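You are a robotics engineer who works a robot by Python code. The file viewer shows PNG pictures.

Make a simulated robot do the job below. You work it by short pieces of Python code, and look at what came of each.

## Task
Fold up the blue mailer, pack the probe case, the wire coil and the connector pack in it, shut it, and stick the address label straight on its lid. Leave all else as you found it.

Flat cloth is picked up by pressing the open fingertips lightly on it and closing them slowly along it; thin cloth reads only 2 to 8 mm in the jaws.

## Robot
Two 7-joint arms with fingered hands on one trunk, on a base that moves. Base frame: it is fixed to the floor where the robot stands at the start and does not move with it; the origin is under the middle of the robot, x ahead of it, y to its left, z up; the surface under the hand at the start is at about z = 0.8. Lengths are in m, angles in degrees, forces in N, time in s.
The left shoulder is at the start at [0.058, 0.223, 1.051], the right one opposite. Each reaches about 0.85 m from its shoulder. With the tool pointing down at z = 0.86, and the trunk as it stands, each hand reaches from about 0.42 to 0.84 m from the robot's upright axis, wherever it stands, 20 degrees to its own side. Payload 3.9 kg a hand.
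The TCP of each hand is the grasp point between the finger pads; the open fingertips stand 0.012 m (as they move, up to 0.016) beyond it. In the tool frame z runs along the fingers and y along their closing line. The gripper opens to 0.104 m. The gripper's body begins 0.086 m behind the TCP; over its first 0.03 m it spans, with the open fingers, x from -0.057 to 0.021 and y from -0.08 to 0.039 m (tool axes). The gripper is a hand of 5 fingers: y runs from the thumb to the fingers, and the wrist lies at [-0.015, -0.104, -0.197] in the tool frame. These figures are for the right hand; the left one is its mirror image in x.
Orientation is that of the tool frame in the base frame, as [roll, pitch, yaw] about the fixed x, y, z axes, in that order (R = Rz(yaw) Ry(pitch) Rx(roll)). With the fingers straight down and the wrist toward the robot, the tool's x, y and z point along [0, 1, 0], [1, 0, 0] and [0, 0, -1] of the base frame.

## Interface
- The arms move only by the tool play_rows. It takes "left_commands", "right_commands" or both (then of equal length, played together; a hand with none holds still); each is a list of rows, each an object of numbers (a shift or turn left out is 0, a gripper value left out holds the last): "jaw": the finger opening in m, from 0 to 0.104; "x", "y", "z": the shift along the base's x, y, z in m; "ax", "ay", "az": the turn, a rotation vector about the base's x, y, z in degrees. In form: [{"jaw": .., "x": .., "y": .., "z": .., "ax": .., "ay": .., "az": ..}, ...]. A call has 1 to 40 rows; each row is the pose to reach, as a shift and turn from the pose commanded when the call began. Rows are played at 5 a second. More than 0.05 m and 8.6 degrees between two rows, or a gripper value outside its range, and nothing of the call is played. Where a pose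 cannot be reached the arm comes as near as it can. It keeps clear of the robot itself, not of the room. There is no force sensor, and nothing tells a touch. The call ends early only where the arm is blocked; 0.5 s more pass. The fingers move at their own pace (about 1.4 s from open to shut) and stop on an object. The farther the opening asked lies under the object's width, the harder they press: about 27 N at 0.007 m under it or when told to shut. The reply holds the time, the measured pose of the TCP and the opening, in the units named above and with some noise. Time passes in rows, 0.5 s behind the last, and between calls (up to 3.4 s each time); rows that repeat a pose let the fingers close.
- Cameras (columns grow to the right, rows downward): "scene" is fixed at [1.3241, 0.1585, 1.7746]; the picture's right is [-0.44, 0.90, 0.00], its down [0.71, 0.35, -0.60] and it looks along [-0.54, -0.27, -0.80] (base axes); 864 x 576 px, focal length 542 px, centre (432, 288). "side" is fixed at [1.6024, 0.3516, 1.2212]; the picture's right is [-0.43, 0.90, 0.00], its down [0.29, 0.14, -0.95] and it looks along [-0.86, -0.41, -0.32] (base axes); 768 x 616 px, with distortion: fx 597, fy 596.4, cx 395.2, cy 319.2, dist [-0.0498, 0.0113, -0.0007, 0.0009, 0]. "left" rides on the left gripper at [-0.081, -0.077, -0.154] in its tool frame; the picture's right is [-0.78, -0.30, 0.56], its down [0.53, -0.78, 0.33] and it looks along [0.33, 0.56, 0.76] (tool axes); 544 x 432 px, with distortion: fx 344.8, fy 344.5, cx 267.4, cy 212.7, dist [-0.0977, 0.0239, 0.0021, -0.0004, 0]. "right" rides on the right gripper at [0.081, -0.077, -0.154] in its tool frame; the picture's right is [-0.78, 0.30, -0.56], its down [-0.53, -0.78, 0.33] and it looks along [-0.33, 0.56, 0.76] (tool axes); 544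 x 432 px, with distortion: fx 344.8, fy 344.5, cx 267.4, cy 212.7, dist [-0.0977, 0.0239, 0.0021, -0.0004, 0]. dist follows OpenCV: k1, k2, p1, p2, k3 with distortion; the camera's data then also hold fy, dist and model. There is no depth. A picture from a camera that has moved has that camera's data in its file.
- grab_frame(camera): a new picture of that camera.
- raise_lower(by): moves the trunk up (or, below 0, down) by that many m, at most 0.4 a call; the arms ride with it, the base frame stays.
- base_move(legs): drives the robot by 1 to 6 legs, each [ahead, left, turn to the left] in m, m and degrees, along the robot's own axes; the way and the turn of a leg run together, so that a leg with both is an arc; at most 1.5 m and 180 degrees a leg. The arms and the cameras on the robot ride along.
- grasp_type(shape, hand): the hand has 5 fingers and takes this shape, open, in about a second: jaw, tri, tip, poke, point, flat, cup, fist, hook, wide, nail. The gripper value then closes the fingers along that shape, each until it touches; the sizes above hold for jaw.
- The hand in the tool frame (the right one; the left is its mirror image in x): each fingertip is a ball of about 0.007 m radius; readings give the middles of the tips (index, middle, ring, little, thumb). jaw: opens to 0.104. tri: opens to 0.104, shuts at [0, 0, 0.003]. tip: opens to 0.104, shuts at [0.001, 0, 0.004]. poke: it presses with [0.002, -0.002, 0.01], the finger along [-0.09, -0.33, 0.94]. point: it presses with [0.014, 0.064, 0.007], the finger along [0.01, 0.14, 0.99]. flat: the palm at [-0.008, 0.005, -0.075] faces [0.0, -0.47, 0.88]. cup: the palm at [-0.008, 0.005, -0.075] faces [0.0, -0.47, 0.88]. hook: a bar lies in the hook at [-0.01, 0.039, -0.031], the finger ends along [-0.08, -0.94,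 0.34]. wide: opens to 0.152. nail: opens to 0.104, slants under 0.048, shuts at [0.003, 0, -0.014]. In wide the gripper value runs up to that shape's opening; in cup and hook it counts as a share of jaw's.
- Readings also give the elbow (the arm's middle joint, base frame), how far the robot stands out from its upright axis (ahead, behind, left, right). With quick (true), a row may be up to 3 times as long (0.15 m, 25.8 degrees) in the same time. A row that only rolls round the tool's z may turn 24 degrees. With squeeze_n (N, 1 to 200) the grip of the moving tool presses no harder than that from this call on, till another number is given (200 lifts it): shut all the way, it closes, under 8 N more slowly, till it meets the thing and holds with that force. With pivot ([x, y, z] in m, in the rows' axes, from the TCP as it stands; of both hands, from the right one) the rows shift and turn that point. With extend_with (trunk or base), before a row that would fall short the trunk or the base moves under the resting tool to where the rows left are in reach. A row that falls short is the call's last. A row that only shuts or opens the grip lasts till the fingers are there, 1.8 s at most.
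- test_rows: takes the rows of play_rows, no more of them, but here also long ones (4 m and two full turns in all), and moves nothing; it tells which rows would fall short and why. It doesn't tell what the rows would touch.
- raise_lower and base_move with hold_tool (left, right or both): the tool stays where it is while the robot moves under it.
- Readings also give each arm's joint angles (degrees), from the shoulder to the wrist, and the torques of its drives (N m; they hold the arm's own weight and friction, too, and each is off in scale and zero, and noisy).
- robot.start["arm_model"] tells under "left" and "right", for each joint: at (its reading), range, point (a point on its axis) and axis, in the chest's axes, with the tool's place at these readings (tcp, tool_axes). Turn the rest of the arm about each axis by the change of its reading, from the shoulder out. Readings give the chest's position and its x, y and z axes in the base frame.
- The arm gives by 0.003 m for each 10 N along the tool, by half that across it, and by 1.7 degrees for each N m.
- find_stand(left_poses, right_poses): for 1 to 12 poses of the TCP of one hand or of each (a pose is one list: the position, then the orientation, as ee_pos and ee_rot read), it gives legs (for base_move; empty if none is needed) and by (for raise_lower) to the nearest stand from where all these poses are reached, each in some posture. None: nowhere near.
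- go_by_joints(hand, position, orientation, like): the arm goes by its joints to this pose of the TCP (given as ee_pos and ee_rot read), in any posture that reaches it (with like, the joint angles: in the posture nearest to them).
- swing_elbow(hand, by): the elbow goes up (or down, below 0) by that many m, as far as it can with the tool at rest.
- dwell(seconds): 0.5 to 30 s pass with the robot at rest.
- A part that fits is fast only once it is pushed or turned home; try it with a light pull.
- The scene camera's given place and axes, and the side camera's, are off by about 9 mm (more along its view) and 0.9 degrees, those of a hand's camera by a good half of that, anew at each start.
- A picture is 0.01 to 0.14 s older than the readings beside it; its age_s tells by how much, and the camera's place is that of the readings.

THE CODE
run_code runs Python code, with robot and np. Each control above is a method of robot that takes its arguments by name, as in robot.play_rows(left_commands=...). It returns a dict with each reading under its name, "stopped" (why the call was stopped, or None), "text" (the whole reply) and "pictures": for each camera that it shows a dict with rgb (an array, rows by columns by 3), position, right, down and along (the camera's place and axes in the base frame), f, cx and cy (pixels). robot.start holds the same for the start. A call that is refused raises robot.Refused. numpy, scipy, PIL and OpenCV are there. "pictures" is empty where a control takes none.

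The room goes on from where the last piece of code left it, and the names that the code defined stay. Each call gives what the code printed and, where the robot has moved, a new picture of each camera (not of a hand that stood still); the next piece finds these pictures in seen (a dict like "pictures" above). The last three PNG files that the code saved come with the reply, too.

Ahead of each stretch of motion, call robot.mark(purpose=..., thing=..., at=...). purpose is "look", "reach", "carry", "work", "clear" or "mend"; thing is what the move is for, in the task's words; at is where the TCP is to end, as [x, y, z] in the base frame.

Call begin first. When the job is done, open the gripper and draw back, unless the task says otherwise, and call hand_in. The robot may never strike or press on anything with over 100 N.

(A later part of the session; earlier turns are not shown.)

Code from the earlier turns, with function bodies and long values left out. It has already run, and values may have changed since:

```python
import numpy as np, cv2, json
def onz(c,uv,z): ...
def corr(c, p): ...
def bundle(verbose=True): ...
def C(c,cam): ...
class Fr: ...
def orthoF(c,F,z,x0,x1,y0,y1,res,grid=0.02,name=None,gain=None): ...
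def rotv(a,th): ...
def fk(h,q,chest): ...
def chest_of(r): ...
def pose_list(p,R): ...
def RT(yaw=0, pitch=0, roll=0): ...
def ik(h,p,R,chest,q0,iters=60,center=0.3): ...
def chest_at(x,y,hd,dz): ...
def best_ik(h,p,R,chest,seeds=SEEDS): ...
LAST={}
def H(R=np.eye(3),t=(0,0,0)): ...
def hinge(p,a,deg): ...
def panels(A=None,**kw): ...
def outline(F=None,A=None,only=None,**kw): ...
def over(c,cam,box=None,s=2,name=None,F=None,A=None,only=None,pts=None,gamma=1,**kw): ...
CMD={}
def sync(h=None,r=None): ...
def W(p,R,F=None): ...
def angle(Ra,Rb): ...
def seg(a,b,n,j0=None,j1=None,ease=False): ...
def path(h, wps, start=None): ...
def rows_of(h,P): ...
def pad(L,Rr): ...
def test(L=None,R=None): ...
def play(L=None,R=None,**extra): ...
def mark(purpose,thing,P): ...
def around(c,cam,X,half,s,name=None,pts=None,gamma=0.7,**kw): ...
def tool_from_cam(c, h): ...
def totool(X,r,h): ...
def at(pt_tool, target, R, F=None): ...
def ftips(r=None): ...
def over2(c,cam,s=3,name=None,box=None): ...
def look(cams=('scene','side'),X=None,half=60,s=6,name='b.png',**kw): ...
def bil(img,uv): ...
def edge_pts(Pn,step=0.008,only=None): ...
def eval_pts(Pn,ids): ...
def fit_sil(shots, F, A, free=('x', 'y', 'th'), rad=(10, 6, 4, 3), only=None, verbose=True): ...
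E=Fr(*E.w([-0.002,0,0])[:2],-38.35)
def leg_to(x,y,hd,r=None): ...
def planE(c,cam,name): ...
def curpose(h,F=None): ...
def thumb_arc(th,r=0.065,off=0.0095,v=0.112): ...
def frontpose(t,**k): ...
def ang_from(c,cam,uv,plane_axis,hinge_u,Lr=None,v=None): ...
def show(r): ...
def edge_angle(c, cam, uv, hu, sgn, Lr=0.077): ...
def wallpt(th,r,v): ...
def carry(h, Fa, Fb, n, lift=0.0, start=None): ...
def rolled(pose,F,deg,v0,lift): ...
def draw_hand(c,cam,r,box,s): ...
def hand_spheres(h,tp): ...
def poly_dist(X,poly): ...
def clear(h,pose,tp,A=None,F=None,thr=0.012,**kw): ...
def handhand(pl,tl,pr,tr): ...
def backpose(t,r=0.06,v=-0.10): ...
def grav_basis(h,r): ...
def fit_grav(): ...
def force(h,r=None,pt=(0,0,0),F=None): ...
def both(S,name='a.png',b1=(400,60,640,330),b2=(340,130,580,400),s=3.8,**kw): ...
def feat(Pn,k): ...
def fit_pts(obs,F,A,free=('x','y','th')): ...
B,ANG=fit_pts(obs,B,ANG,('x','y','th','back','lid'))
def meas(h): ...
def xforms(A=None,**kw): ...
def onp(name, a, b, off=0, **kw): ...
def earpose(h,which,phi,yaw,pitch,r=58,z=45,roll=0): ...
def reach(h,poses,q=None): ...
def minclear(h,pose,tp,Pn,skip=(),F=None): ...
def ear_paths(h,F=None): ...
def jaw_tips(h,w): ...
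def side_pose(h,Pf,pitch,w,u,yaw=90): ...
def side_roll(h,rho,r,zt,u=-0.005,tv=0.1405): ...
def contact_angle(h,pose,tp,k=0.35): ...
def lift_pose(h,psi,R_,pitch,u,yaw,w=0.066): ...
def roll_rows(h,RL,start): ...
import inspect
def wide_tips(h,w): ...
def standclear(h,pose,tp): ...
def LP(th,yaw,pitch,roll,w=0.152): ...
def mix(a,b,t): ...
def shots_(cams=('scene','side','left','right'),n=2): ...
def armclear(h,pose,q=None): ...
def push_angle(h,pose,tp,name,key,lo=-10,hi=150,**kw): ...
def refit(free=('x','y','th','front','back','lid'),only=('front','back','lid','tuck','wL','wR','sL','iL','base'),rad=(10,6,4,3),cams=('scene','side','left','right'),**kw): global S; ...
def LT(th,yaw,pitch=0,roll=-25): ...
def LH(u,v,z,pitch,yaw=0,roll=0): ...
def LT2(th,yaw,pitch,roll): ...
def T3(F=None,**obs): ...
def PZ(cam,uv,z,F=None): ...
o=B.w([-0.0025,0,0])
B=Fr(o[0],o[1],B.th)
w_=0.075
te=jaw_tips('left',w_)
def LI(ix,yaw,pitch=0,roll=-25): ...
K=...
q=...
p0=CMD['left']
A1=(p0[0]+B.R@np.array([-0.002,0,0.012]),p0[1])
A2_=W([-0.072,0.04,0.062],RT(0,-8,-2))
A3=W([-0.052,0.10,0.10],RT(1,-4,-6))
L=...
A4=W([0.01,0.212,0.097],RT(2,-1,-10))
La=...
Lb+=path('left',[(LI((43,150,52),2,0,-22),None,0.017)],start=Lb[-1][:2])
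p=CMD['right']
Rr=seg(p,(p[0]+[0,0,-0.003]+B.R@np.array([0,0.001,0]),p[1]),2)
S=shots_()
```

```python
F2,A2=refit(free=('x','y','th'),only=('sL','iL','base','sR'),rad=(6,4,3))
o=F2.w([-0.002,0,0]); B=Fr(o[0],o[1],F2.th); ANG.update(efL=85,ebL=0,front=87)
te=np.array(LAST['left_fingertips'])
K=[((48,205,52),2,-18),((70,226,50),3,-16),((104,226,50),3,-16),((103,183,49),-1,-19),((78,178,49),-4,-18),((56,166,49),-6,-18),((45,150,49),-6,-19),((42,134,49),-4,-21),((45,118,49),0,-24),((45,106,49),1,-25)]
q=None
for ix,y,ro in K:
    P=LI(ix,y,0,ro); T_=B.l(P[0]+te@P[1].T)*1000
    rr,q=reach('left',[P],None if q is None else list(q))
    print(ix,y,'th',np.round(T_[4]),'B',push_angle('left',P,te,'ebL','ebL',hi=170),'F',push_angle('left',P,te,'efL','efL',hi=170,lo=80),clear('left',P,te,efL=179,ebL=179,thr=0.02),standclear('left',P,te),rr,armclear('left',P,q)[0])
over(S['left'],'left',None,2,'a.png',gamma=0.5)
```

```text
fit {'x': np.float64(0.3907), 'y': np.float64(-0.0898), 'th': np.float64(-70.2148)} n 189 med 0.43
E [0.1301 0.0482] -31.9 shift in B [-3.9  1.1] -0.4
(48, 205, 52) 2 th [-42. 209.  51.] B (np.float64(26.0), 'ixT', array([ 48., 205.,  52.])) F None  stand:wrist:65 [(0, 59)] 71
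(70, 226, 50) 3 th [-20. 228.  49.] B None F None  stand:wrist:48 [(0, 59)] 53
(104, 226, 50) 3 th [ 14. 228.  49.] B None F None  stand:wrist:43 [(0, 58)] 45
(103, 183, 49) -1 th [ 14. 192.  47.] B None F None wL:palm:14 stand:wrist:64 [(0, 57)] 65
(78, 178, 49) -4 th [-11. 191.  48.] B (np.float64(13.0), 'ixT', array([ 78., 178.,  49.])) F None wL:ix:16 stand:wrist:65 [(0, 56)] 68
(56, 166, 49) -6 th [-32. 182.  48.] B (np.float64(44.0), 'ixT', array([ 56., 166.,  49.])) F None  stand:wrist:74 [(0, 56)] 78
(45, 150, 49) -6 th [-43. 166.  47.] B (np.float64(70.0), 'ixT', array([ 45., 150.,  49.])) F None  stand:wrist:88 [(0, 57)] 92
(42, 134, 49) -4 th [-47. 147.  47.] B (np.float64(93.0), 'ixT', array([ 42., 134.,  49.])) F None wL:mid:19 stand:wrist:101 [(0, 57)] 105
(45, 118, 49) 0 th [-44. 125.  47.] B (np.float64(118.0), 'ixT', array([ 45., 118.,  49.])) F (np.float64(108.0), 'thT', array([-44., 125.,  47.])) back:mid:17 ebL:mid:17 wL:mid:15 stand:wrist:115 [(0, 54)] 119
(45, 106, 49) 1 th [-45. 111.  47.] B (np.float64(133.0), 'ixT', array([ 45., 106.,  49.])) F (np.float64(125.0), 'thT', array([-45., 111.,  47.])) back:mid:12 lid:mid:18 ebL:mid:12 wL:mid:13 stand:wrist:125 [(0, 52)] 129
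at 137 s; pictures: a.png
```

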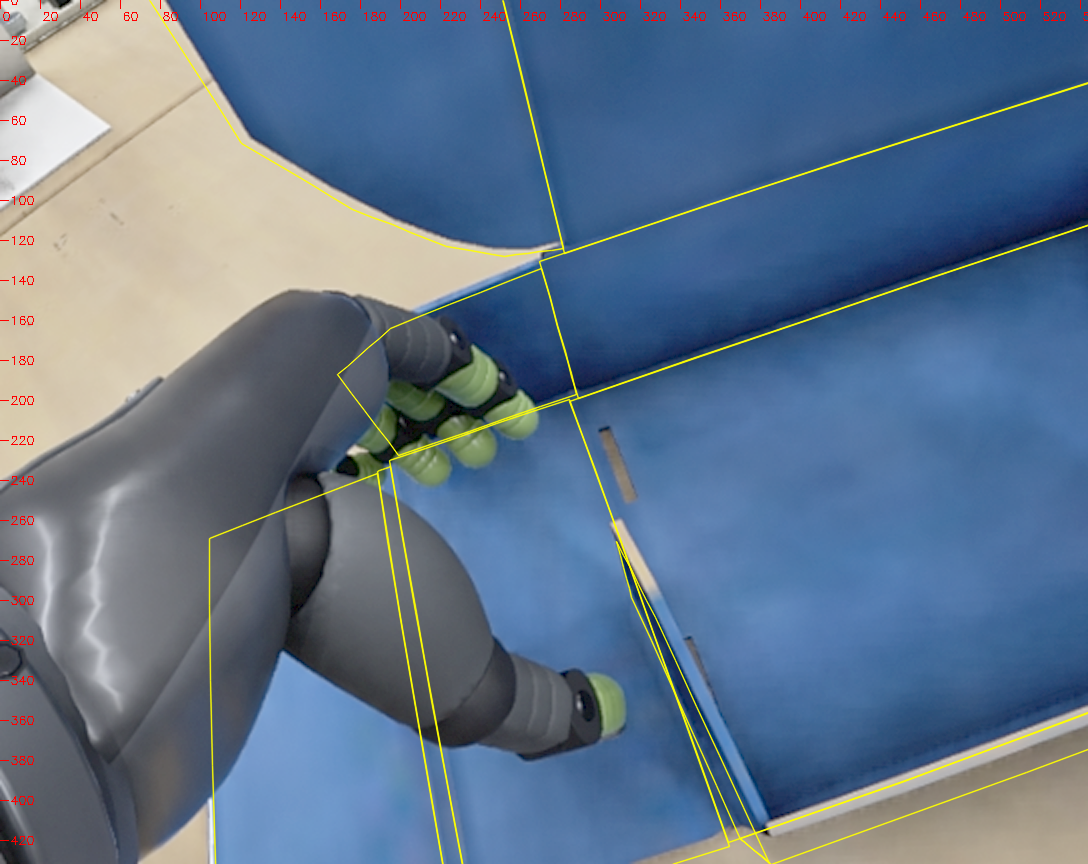

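```python
o=F2.w([0.0005,0,0]); B=Fr(o[0],o[1],F2.th); ANG.update(front=89)
PK=[LI(ix,y,0,ro) for ix,y,ro in K]
L=path('left',[(PK[0],None,0.028),(PK[1],None,0.02),(PK[2],None,0.018)]); L+=[L[-1]]
L+=path('left',[(PK[3],None,0.016)],start=PK[2]); L+=[L[-1]]; L+=path('left',[(PK[4],None,0.014)],start=PK[3])
mark('work','blue mailer: fold the back left ear in',L)
r=play(L,None)
ftips(); print(force('right'),force('left'))
```

```text
t 139.9 stopped None
  left B [ 34.8 190.6  49.2] rot [-179.8, 18.3, 15.7] w 0.0752 wide q [50.1, 41.1, -48.1, 72.3, 84.8, -58.0, -15.9] tq [15.73, 5.1, 7.86, 2.72, 0.58, 0.34, -0.29]
  right B [ -11.5 -134.7   18.8] rot [-178.0, 0.4, 109.0] w 0.0108 jaw q [23.5, 27.2, -45.3, 116.9, 38.3, -74.1, -5.4] tq [7.47, 2.01, 3.93, 5.53, 0.04, 0.77, 0.09]
    left off cmd (B, mm) [-0.5  1.8 -1.6] deg 0.4
  left tips B: ix [ 79.4 180.7  46.7] mid [ 81.2 196.7  41.3] th [-11.1 193.2  46.1] tool ix/th [-0.0056, 0.0452, 0.0043] [0.0003, -0.046, 0.0033]
  right tips B: ix [ -17.  -122.    14.8] mid [   0.2 -121.5   15.6] th [ -11.7 -140.3   16.4] tool ix/th [0.0057, 0.0128, 0.0035] [0.0002, -0.0055, 0.0026]
(array([-0.1,  1. , -3.5]), 1.3) (array([-0.7, -0.5,  0.1]), 0.9)
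at 140 s; pictures: scene, left, side
```

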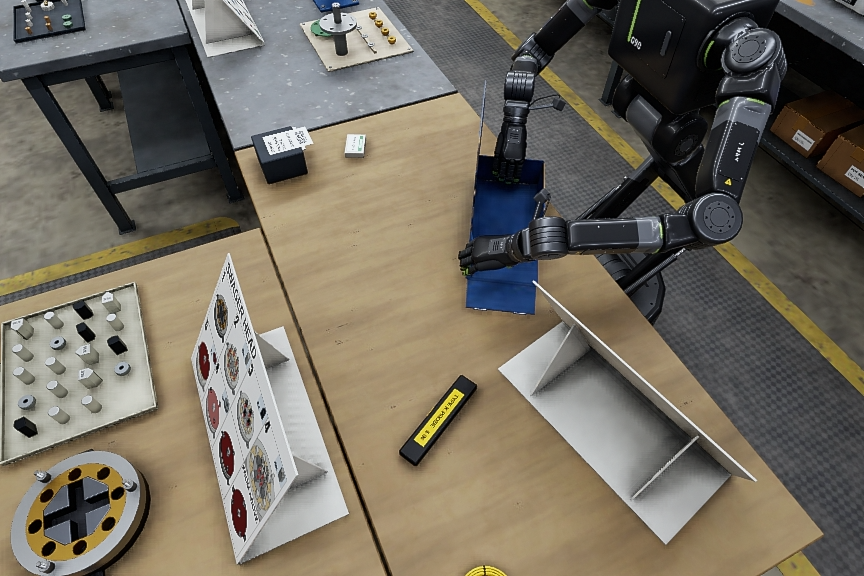

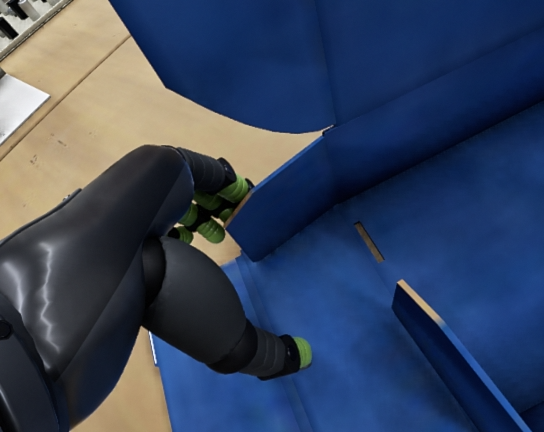

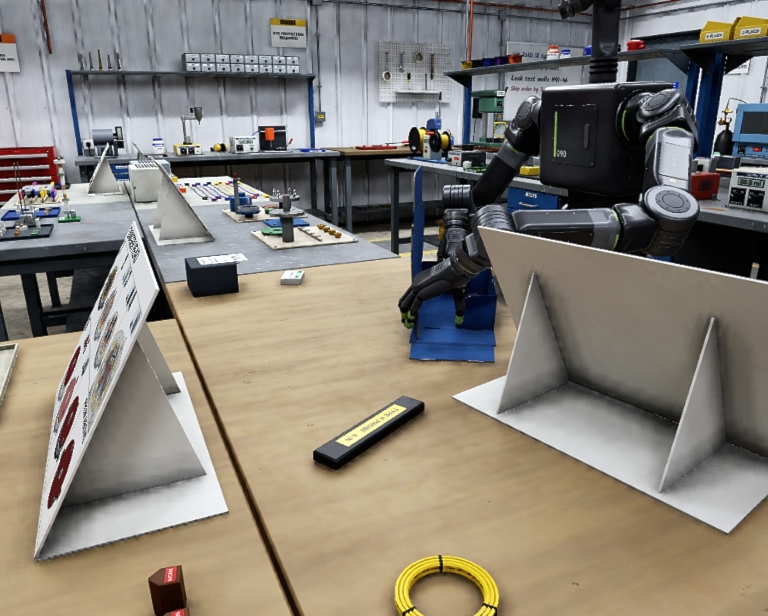

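```python
Pend=LI((43,100,49),3,0,-25)
L=path('left',[(PK[5],None,0.014),(PK[6],None,0.012),(PK[7],None,0.014),(PK[8],None,0.014),(Pend,None,0.01)]); L+=[L[-1]]*3
L+=path('left',[(LI((42,156,54),2,0,-22),None,0.02)],start=Pend)
print(clear('left',Pend,te,efL=179,ebL=179,thr=0.02),push_angle('left',Pend,te,'ebL','ebL',hi=170),push_angle('left',Pend,te,'efL','efL',hi=170))
mark('work','blue mailer: fold the back left ear in',L)
r=play(L,None)
ftips(); print(force('right'),force('left'))
ANG.update(efL=87,ebL=87)
F2,A2=refit(free=('x','y','th'),only=('sL','iL','base','sR'),rad=(6,4,3))
over(S['left'],'left',None,2,'a.png',gamma=0.5,F=F2)
```

```text
back:mid:14 lid:mid:18 ebL:mid:14 wL:mid:16 (np.float64(137.0), 'ixT', array([ 43., 100.,  49.])) (np.float64(138.0), 'thT', array([-47., 102.,  47.]))
t 143.8 stopped None
  left B [ -3.6 164.4  52.3] rot [-179.5, 22.6, 21.9] w 0.0768 wide q [42.1, 48.1, -45.3, 86.3, 82.8, -54.0, -2.4] tq [13.82, 5.84, 8.18, 2.78, 0.44, 0.51, -0.29]
  right B [ -11.5 -135.    18.7] rot [-177.9, 0.4, 109.0] w 0.0108 jaw q [23.5, 27.2, -45.3, 116.9, 38.4, -74.1, -5.4] tq [7.07, 1.09, 3.74, 5.13, 0.0, 1.03, 0.08]
    left off cmd (B, mm) [-1.9  2.  -2.9] deg 0.8
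  left tips B: ix [ 41.8 159.1  50.1] mid [ 42.  174.7  43.5] th [-49.5 161.8  49.5] tool ix/th [-0.0056, 0.0452, 0.0043] [0.0003, -0.046, 0.0033]
  right tips B: ix [ -17.  -122.3   14.7] mid [   0.2 -121.8   15.5] th [ -11.7 -140.6   16.3] tool ix/th [0.0057, 0.0128, 0.0035] [0.0002, -0.0055, 0.0026]
(array([ 0. ,  3.3, -5.5]), 1.6) (array([ 0.3, -0.9, -0.5]), 1.4)
fit {'x': np.float64(0.3927), 'y': np.float64(-0.0991), 'th': np.float64(-69.8949)} n 216 med 0.5
E [0.1374 0.0422] -31.5 shift in B [ 8.9 -1.2] 0.3
at 144 s; pictures: scene, left, side, a.png
```

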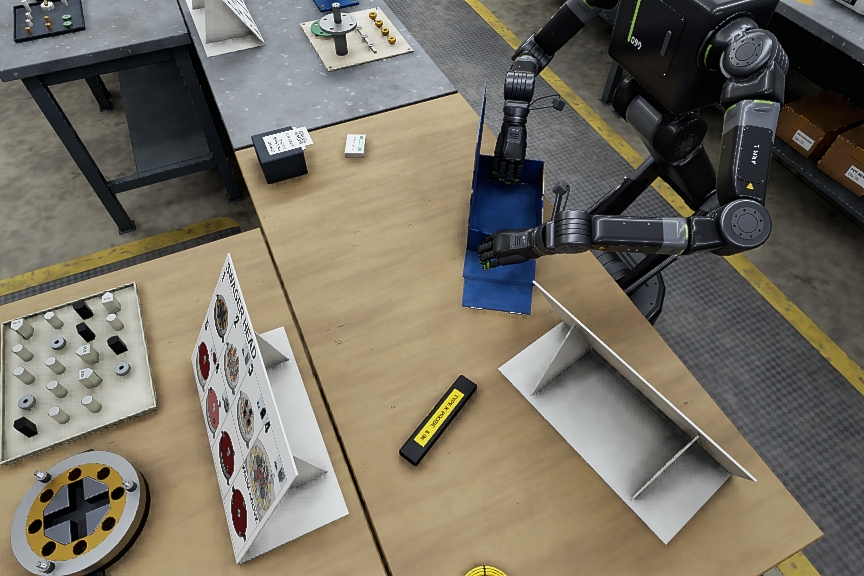

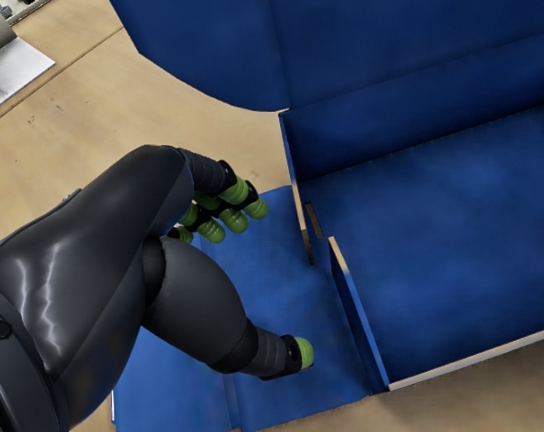

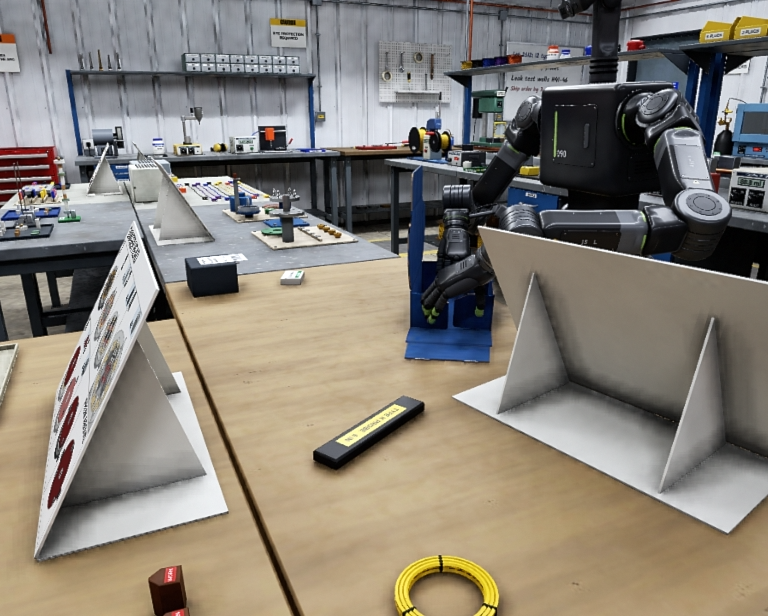

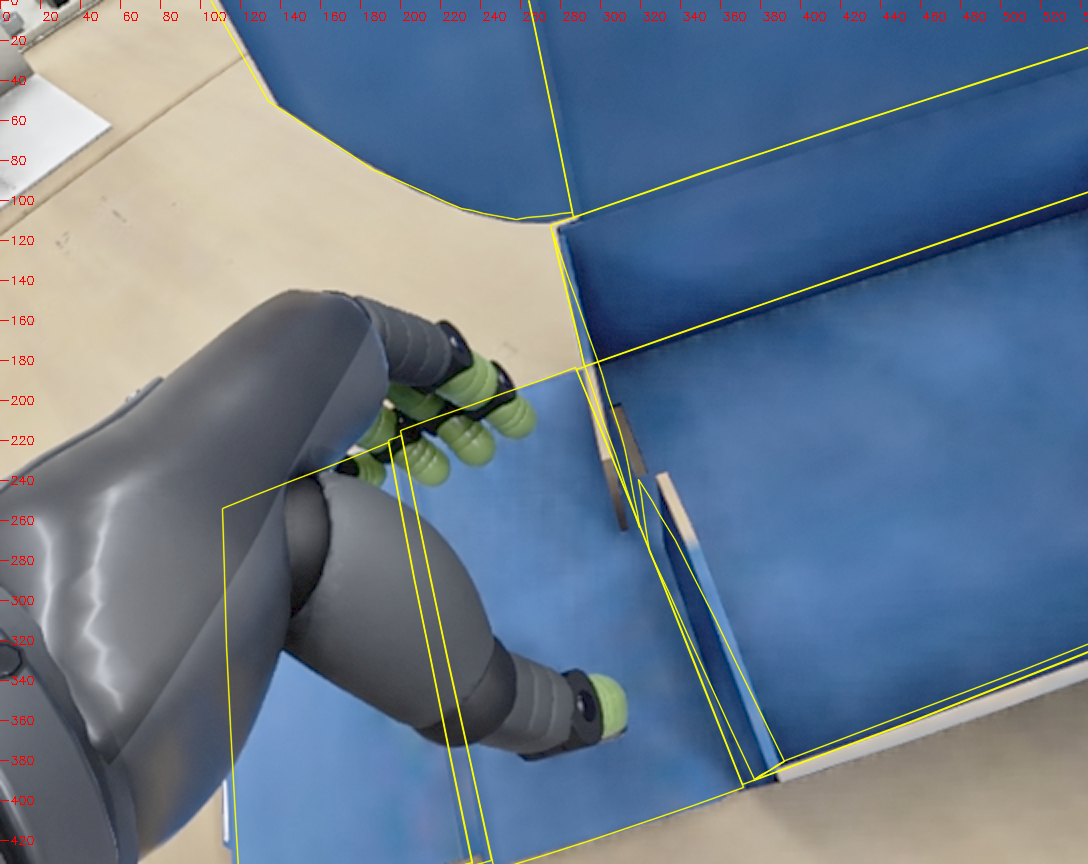

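```python
ANG.update(efL=93,ebL=81,front=87)
F2,A2=refit(free=('x','y','th'),only=('sL','iL','sR','back','lid','wL','wR','tuck'),rad=(6,4,3))
cs={k:C(S[k],k) for k in S}
over(S['left'],'left',None,2,'a.png',gamma=0.5,F=F2)
over(S['right'],'right',None,2,'b.png',gamma=0.5,F=F2)
both(S,'c.png',b1=(420,60,640,330),b2=(350,130,580,400),gamma=0.6,F=F2)
print(PZ('left',(311,220),0.003,F2),PZ('left',(279,112),0.078,F2),PZ('left',(390,388),0.078,F2))
```

```text
fit {'x': np.float64(0.3923), 'y': np.float64(-0.0992), 'th': np.float64(-69.8459)} n 348 med 0.41
E [0.1371 0.0419] -31.5 shift in B [ 8.8 -1.6] 0.4
[ 41.  125.9   3. ] [ 81.7 125.5  78. ] [-84.7 130.5  78. ]
at 144 s; pictures: a.png, b.png, c.png
```

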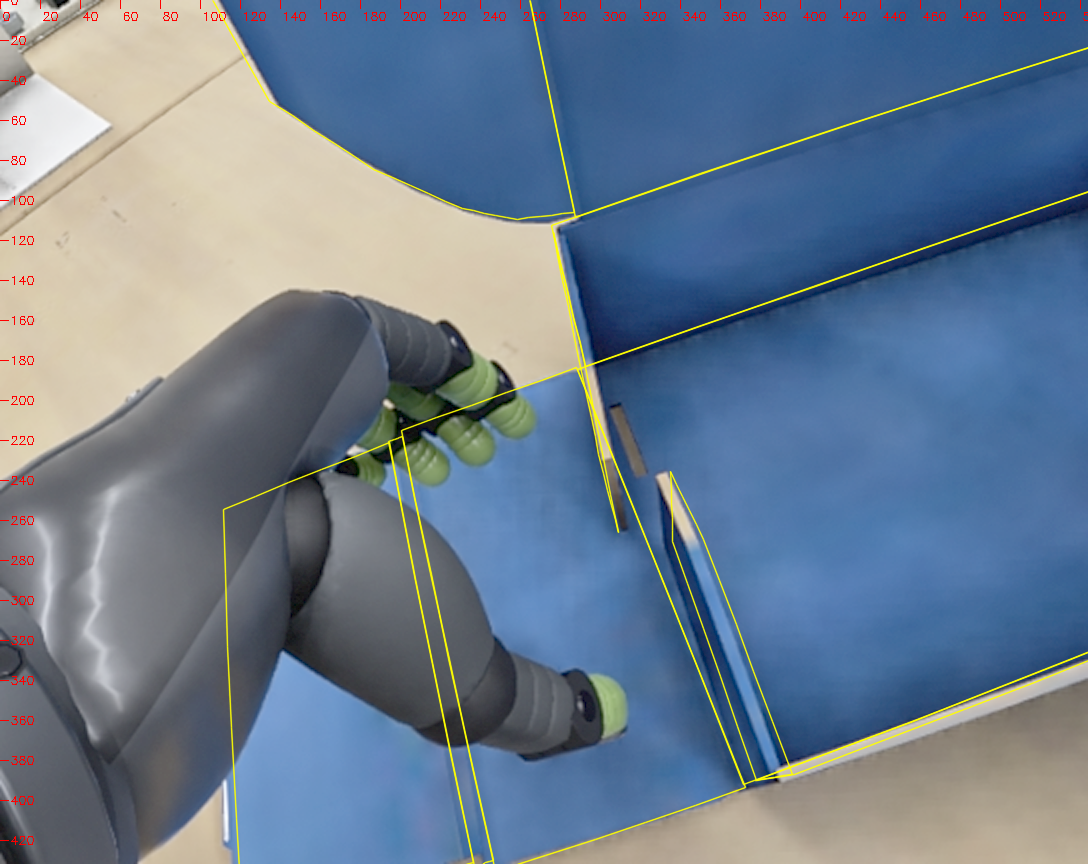

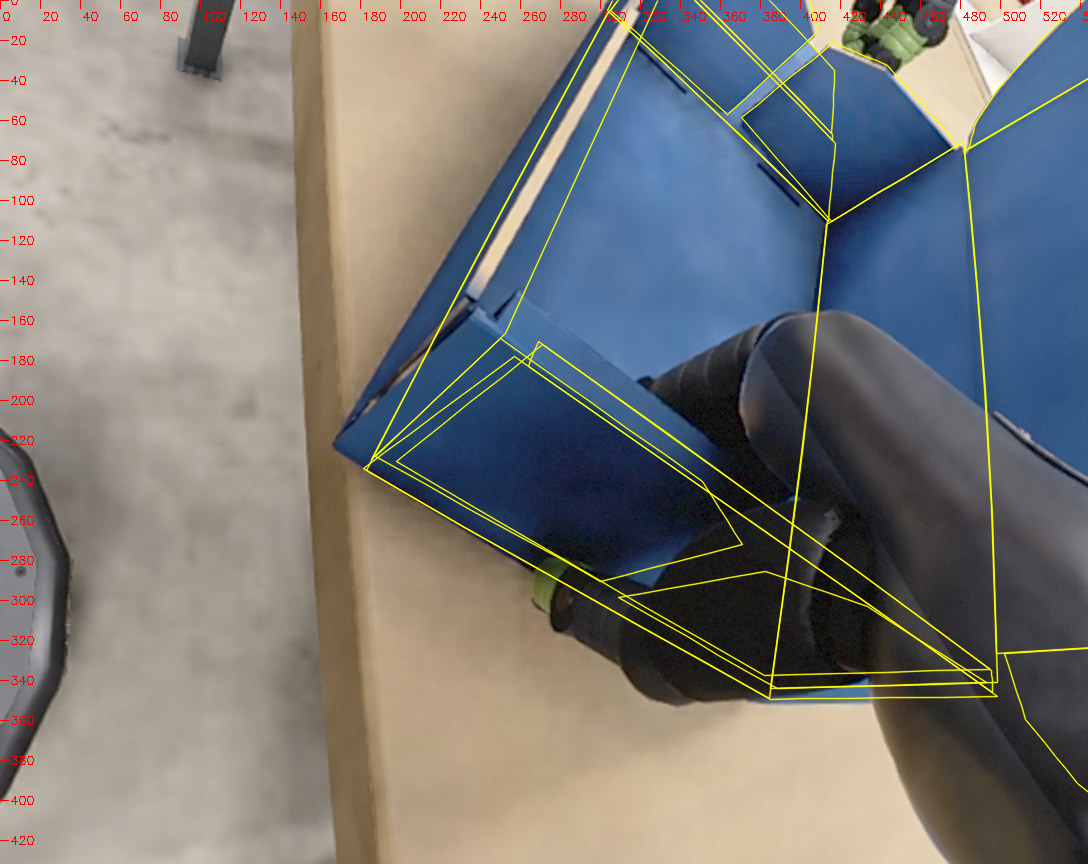

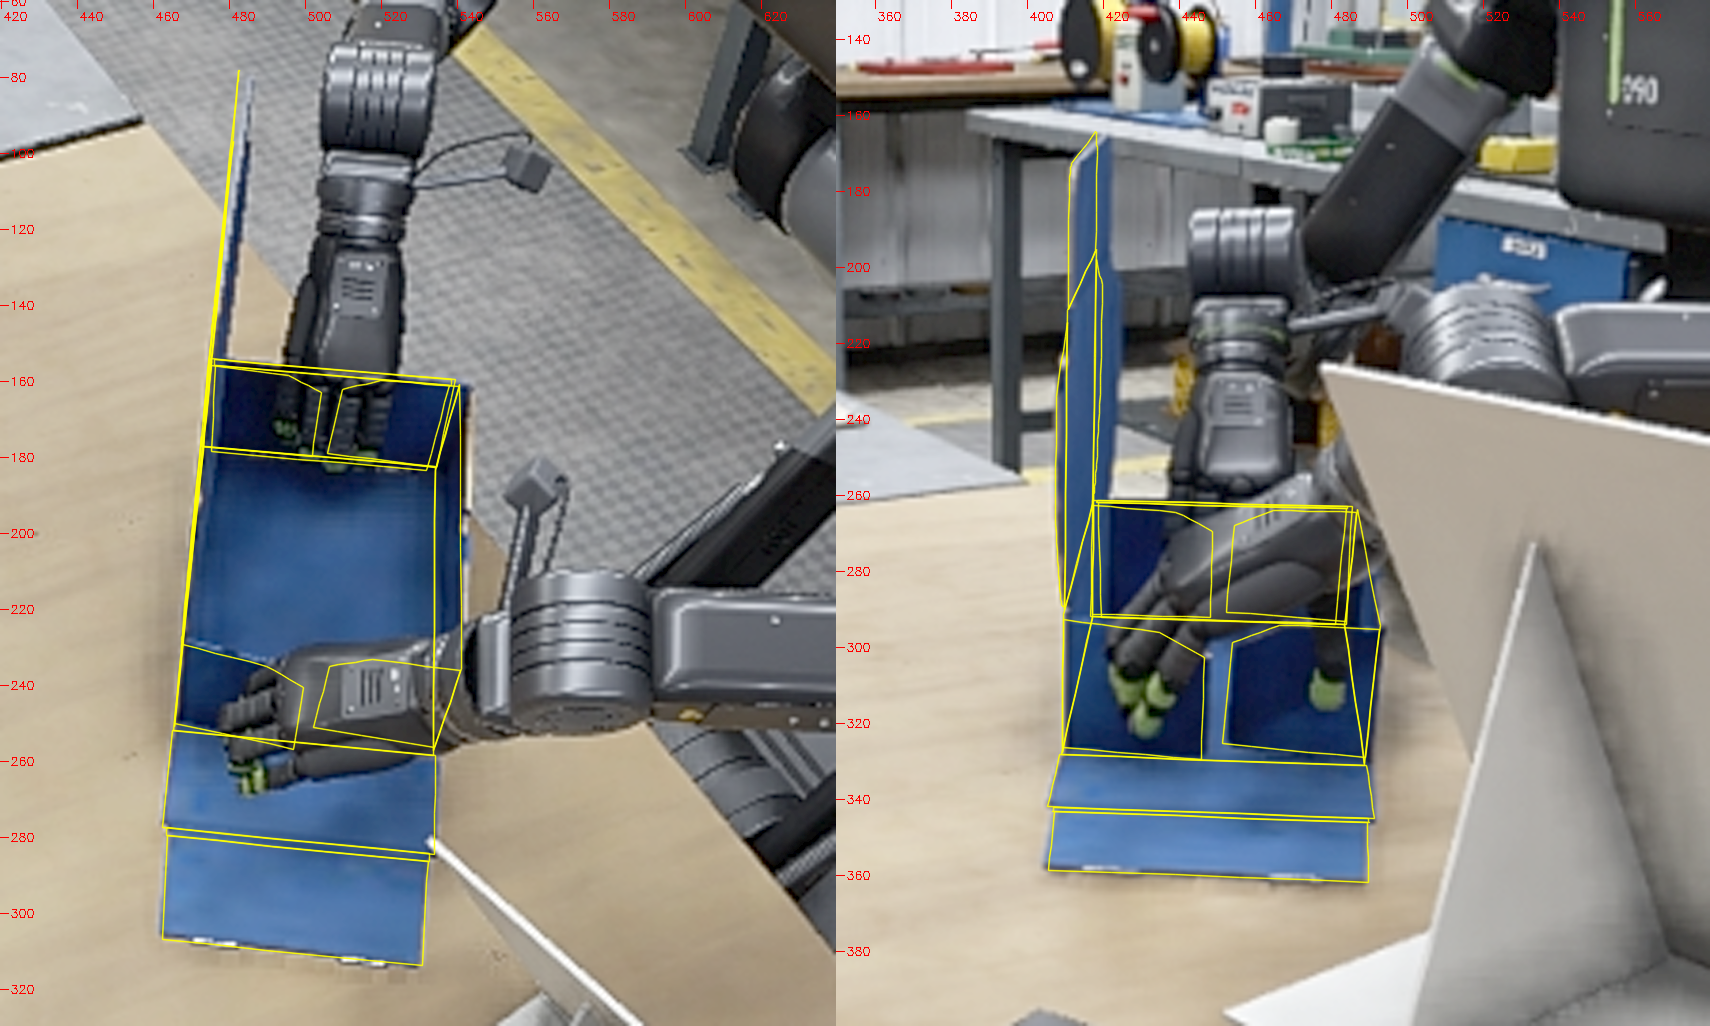

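```python
def WZ(cam,uv,z):
    X=np.array(onz(cs[cam],[uv],0.8+z)); return X.reshape(-1,3)[0]
def frame_from(pairs):
    Pw=np.array([p[0][:2] for p in pairs]); Pb=np.array([p[1] for p in pairs],float)/1000
    a=Pw-Pw.mean(0); b=Pb-Pb.mean(0); th=np.arctan2((b[:,0]*a[:,1]-b[:,1]*a[:,0]).sum(),(a*b).sum())
    Rm=np.array([[np.cos(th),-np.sin(th)],[np.sin(th),np.cos(th)]]); o=Pw.mean(0)-Rm@Pb.mean(0)
    F=Fr(o[0],o[1],np.degrees(th)); print('res',np.round((np.array([F.l(p[0])[:2] for p in pairs])-Pb)*1000,1).tolist(),'E',np.round(E.l(F.o)[:2],4),round(F.th-E.th,1)); return F
F3=frame_from([(WZ('right',(166,222),0.001),(-82.5,-133)),(WZ('left',(311,220),0.003),(43,124.3)),(WZ('right',(389,92),0.003),(43,124.3)),(WZ('left',(372,394),0.003),(-82,133)),(WZ('scene',(462.5,306.5),0.003),(75,291)),(WZ('scene',(530,313),0.003),(-75,291))])
F4,_=fit_sil(list(S.items()),F3,ANG,free=('x','y','th'),only=['sL','iL','sR','back','lid','wL','wR','tuck'],rad=(4,3))
print(F3.l(F4.o),F4.th-F3.th)
over(S['left'],'left',None,2,'a.png',gamma=0.5,F=F4)
over(S['right'],'right',None,2,'b.png',gamma=0.5,F=F4)
```

```text
res [[-1.6, 2.0], [0.4, 3.0], [0.0, -3.7], [2.0, -2.3], [-1.4, 2.5], [0.6, -1.5]] E [0.1326 0.0442] -32.7
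fit {'x': np.float64(0.3923), 'y': np.float64(-0.099), 'th': np.float64(-69.9057)} n 359 med 0.42
[0.00489065 0.00061602 0.        ] 1.118826528168185
at 144 s; pictures: a.png, b.png
```

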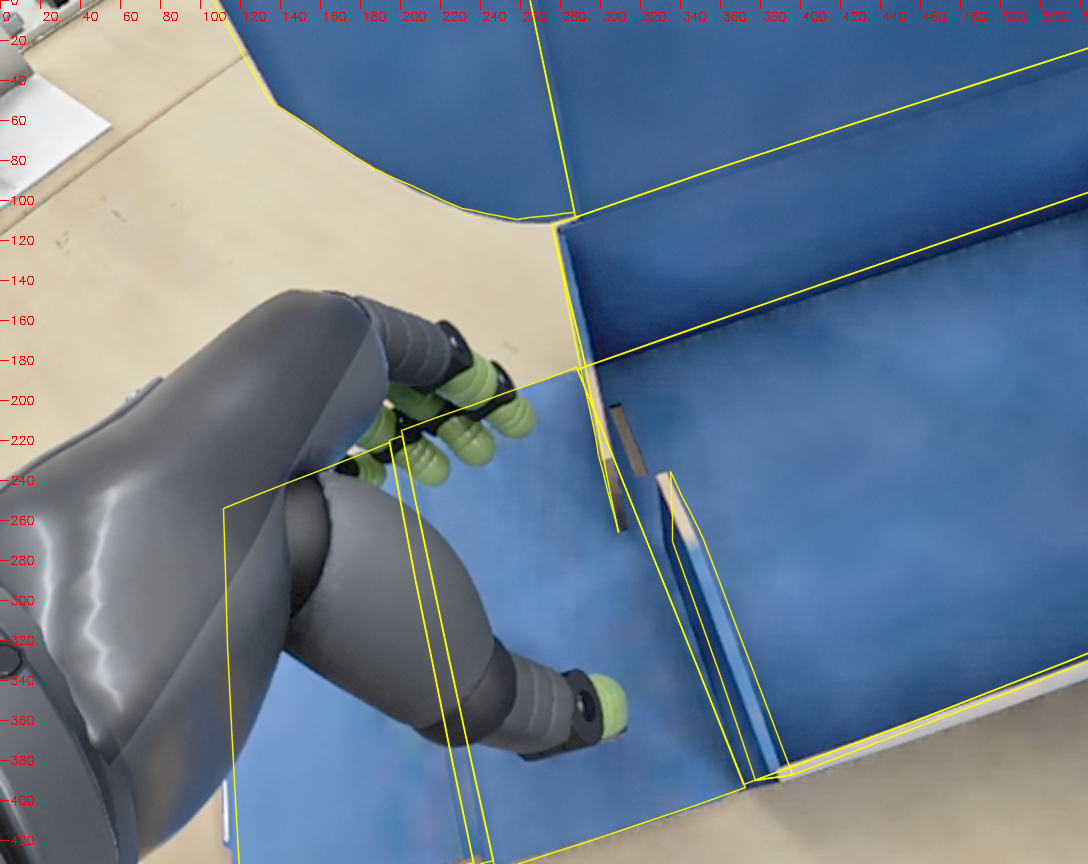

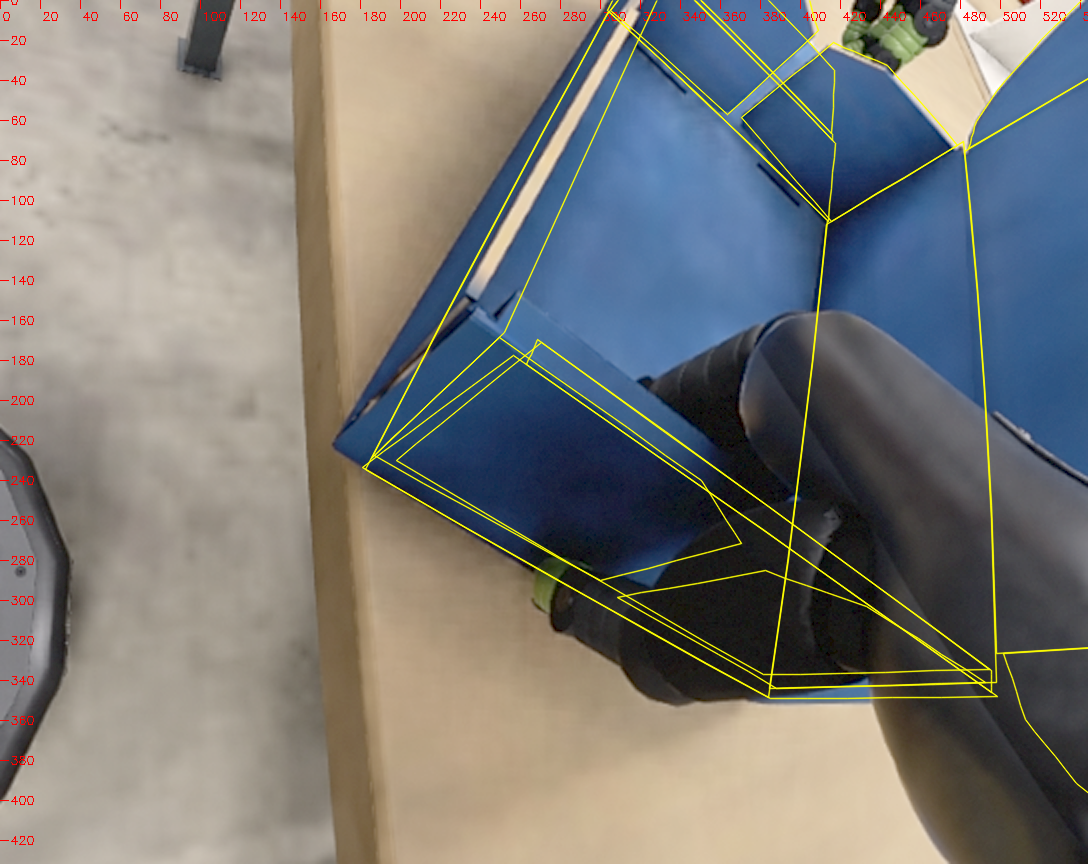

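```python
B=F4
Pm=LI((40,132,50),-8,0,-23); Pend=LI((43,95,49),-12,0,-25)
print(clear('left',Pend,te,efL=179,ebL=179,thr=0.02),push_angle('left',Pend,te,'ebL','ebL',hi=170),push_angle('left',Pend,te,'efL','efL',hi=170),standclear('left',Pend,te))
L=path('left',[(Pm,None,0.016),(Pend,None,0.012)]); L+=[L[-1]]*3
L+=path('left',[(LI((36,156,56),-4,0,-22),None,0.02)],start=Pend)
mark('work','blue mailer: fold the back left ear in',L)
r=play(L,None)
ftips(); print(force('right'),force('left'))
ANG.update(efL=92,ebL=90)
F2,A2=refit(free=('x','y','th'),only=('sL','iL','sR','back','lid','wL','wR','tuck'),rad=(6,4,3))
over(S['left'],'left',None,2,'a.png',gamma=0.5,F=F2)
```

```text
back:mid:6 lid:mid:8 ebL:mid:6 wL:mid:7 (np.float64(147.0), 'mid', array([ 64., 119.,  66.])) (np.float64(113.0), 'thT', array([-43., 120.,  47.])) stand:wrist:104
t 146.6 stopped None
  left B [ -9.8 169.3  56.5] rot [-179.6, 22.5, 16.4] w 0.0767 wide q [44.5, 47.0, -46.0, 82.4, 87.7, -57.5, -11.0] tq [13.68, 6.34, 8.5, 3.07, 0.44, 0.58, -0.22]
  right B [ -20.7 -133.2   18.6] rot [-178.1, 0.2, 109.0] w 0.0111 jaw q [23.4, 27.2, -45.2, 116.9, 38.3, -74.1, -5.3] tq [7.41, 1.75, 3.79, 5.61, 0.03, 0.86, 0.04]
    left off cmd (B, mm) [-3.1  2.4 -0.7] deg 0.6
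  left tips B: ix [ 34.8 159.5  54.4] mid [ 36.5 175.1  47.8] th [-55.8 171.4  53.6] tool ix/th [-0.0056, 0.0452, 0.0043] [0.0003, -0.046, 0.0033]
  right tips B: ix [ -26.1 -119.7   15.2] mid [  -9.  -120.1   15.4] th [ -22.  -138.4   17.3] tool ix/th [0.0056, 0.0135, 0.0029] [0.0012, -0.0051, 0.0015]
(array([-0. ,  1.6, -3.8]), 1.3) (array([ 0.5, -0.4, -0.1]), 1.3)
fit {'x': np.float64(0.3926), 'y': np.float64(-0.0975), 'th': np.float64(-73.5766)} n 400 med 0.55
E [0.1364 0.0434] -35.2 shift in B [-1.3  0.9] -3.7
at 147 s; pictures: scene, left, side, a.png
```

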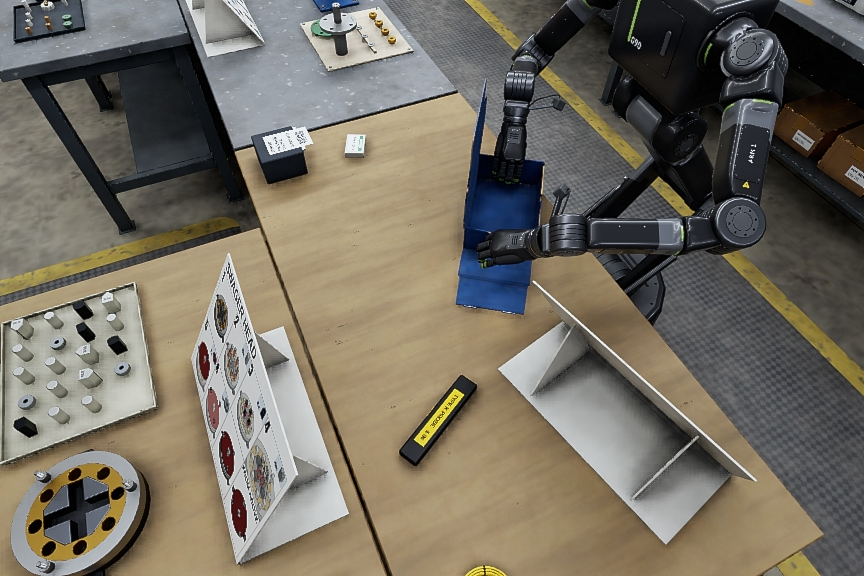

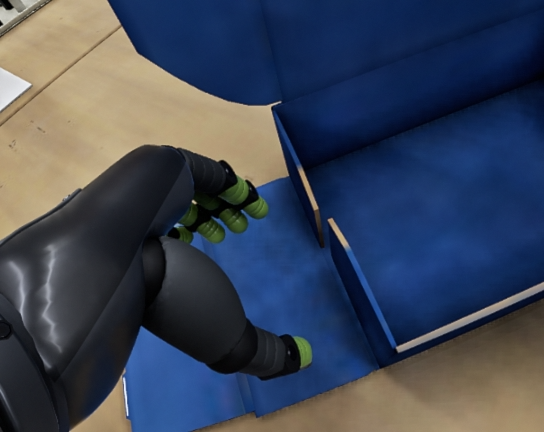

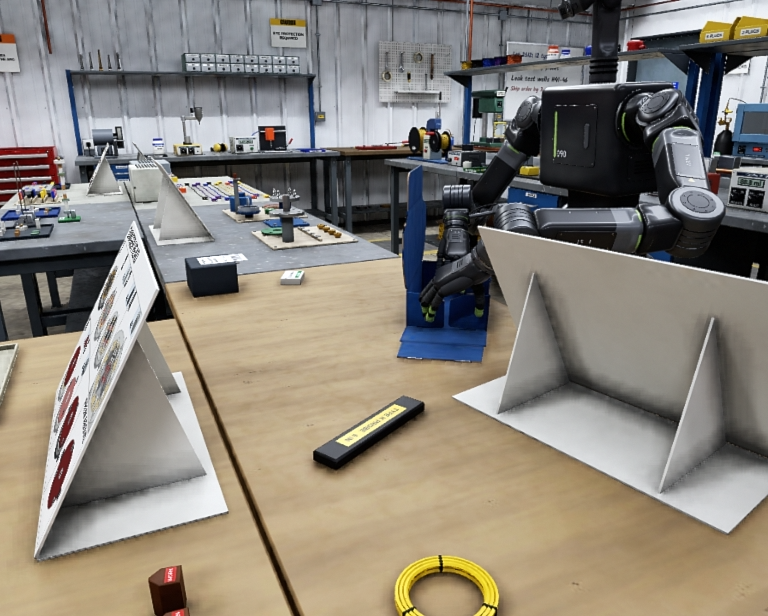

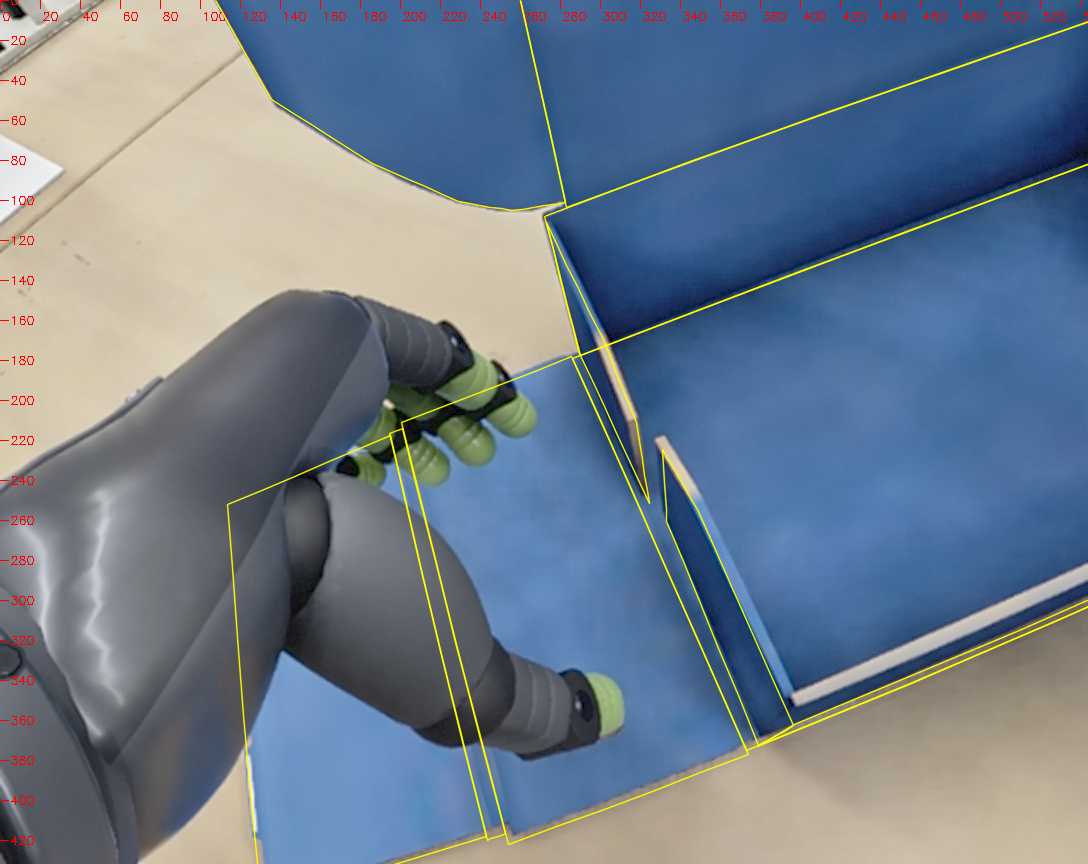

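```python
B=F2; ANG.update(front=90)
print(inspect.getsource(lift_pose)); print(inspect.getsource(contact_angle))
import linecache
ks=[k for k in linecache.cache if k.startswith('code')]
ks=sorted(ks,key=lambda k:int(k[4:]))
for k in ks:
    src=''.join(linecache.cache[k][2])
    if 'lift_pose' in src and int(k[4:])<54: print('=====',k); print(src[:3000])
```

```text
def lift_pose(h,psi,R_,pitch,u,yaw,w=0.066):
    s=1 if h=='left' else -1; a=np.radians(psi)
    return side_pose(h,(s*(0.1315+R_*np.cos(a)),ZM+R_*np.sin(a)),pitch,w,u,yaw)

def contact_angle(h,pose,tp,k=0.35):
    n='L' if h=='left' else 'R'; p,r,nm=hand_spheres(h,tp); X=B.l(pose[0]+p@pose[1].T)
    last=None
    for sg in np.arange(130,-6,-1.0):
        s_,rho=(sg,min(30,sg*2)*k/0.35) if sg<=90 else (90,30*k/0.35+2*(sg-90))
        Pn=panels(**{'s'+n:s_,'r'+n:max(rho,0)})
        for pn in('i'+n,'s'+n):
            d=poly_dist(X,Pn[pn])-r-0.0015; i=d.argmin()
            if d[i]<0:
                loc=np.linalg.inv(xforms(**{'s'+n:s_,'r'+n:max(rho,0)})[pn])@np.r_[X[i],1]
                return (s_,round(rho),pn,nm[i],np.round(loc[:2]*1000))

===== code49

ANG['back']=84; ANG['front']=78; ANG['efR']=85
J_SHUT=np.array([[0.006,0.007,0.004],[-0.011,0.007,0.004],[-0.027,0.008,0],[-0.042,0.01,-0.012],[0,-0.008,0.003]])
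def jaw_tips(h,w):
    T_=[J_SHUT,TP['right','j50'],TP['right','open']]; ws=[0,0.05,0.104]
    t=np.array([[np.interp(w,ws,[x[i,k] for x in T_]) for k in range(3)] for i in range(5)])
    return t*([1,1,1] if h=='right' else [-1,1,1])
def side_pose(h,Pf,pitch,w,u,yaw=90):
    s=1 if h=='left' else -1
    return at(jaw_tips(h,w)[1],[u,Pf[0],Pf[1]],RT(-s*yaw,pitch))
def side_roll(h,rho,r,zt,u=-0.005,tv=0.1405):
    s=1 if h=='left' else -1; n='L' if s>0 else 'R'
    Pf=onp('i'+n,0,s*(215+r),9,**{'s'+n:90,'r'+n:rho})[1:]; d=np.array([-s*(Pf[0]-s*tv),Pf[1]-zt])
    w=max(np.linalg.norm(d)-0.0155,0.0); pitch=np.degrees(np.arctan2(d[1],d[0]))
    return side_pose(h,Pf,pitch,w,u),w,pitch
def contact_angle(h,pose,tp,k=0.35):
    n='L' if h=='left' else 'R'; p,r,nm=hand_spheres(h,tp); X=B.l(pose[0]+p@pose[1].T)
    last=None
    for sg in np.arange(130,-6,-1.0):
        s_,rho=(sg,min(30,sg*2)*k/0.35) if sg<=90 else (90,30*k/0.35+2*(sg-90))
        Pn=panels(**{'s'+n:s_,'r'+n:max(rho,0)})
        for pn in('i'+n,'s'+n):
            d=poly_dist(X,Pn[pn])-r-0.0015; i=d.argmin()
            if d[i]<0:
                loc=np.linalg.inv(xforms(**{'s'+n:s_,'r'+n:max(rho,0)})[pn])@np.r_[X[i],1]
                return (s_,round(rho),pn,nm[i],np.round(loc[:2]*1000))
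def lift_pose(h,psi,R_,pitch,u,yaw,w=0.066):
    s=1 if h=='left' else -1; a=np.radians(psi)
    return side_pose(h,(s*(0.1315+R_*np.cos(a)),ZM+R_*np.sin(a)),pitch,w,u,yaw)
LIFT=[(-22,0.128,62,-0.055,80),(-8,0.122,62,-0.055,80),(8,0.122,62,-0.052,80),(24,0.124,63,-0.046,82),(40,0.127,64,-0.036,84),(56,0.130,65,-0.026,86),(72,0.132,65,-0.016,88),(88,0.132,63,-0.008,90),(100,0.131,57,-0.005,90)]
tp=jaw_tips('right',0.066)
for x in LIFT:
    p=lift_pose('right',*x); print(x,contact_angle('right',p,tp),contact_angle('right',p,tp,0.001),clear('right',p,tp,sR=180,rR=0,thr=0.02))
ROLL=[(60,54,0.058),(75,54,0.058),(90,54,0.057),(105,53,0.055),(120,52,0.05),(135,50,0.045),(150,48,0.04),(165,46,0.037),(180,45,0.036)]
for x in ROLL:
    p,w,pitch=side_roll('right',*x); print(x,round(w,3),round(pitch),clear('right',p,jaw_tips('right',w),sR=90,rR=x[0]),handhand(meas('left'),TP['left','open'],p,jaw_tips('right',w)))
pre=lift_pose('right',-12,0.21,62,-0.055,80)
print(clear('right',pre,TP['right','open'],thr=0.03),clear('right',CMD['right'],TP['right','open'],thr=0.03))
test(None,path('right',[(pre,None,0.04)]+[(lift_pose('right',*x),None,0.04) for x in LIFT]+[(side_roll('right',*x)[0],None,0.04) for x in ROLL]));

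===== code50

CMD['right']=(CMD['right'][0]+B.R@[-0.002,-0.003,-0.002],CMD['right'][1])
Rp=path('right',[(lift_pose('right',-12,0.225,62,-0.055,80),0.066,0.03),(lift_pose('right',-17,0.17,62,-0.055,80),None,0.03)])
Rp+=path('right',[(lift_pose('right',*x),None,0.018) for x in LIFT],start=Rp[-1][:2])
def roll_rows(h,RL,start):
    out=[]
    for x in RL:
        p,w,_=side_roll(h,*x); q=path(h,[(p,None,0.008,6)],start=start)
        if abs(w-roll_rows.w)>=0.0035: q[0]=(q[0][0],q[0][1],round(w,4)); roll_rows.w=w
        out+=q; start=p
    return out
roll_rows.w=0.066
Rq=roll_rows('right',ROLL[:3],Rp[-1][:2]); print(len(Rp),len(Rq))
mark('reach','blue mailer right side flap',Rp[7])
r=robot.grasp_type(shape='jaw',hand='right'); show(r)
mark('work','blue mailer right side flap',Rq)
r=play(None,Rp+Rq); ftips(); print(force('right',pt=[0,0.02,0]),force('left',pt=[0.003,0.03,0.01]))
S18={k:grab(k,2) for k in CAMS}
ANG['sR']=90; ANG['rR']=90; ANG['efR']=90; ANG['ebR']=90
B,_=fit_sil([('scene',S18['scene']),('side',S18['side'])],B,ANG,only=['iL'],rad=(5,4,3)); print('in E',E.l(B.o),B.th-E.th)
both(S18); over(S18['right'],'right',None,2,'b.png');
at 147 s; pictures: none, as the robot has not moved
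```

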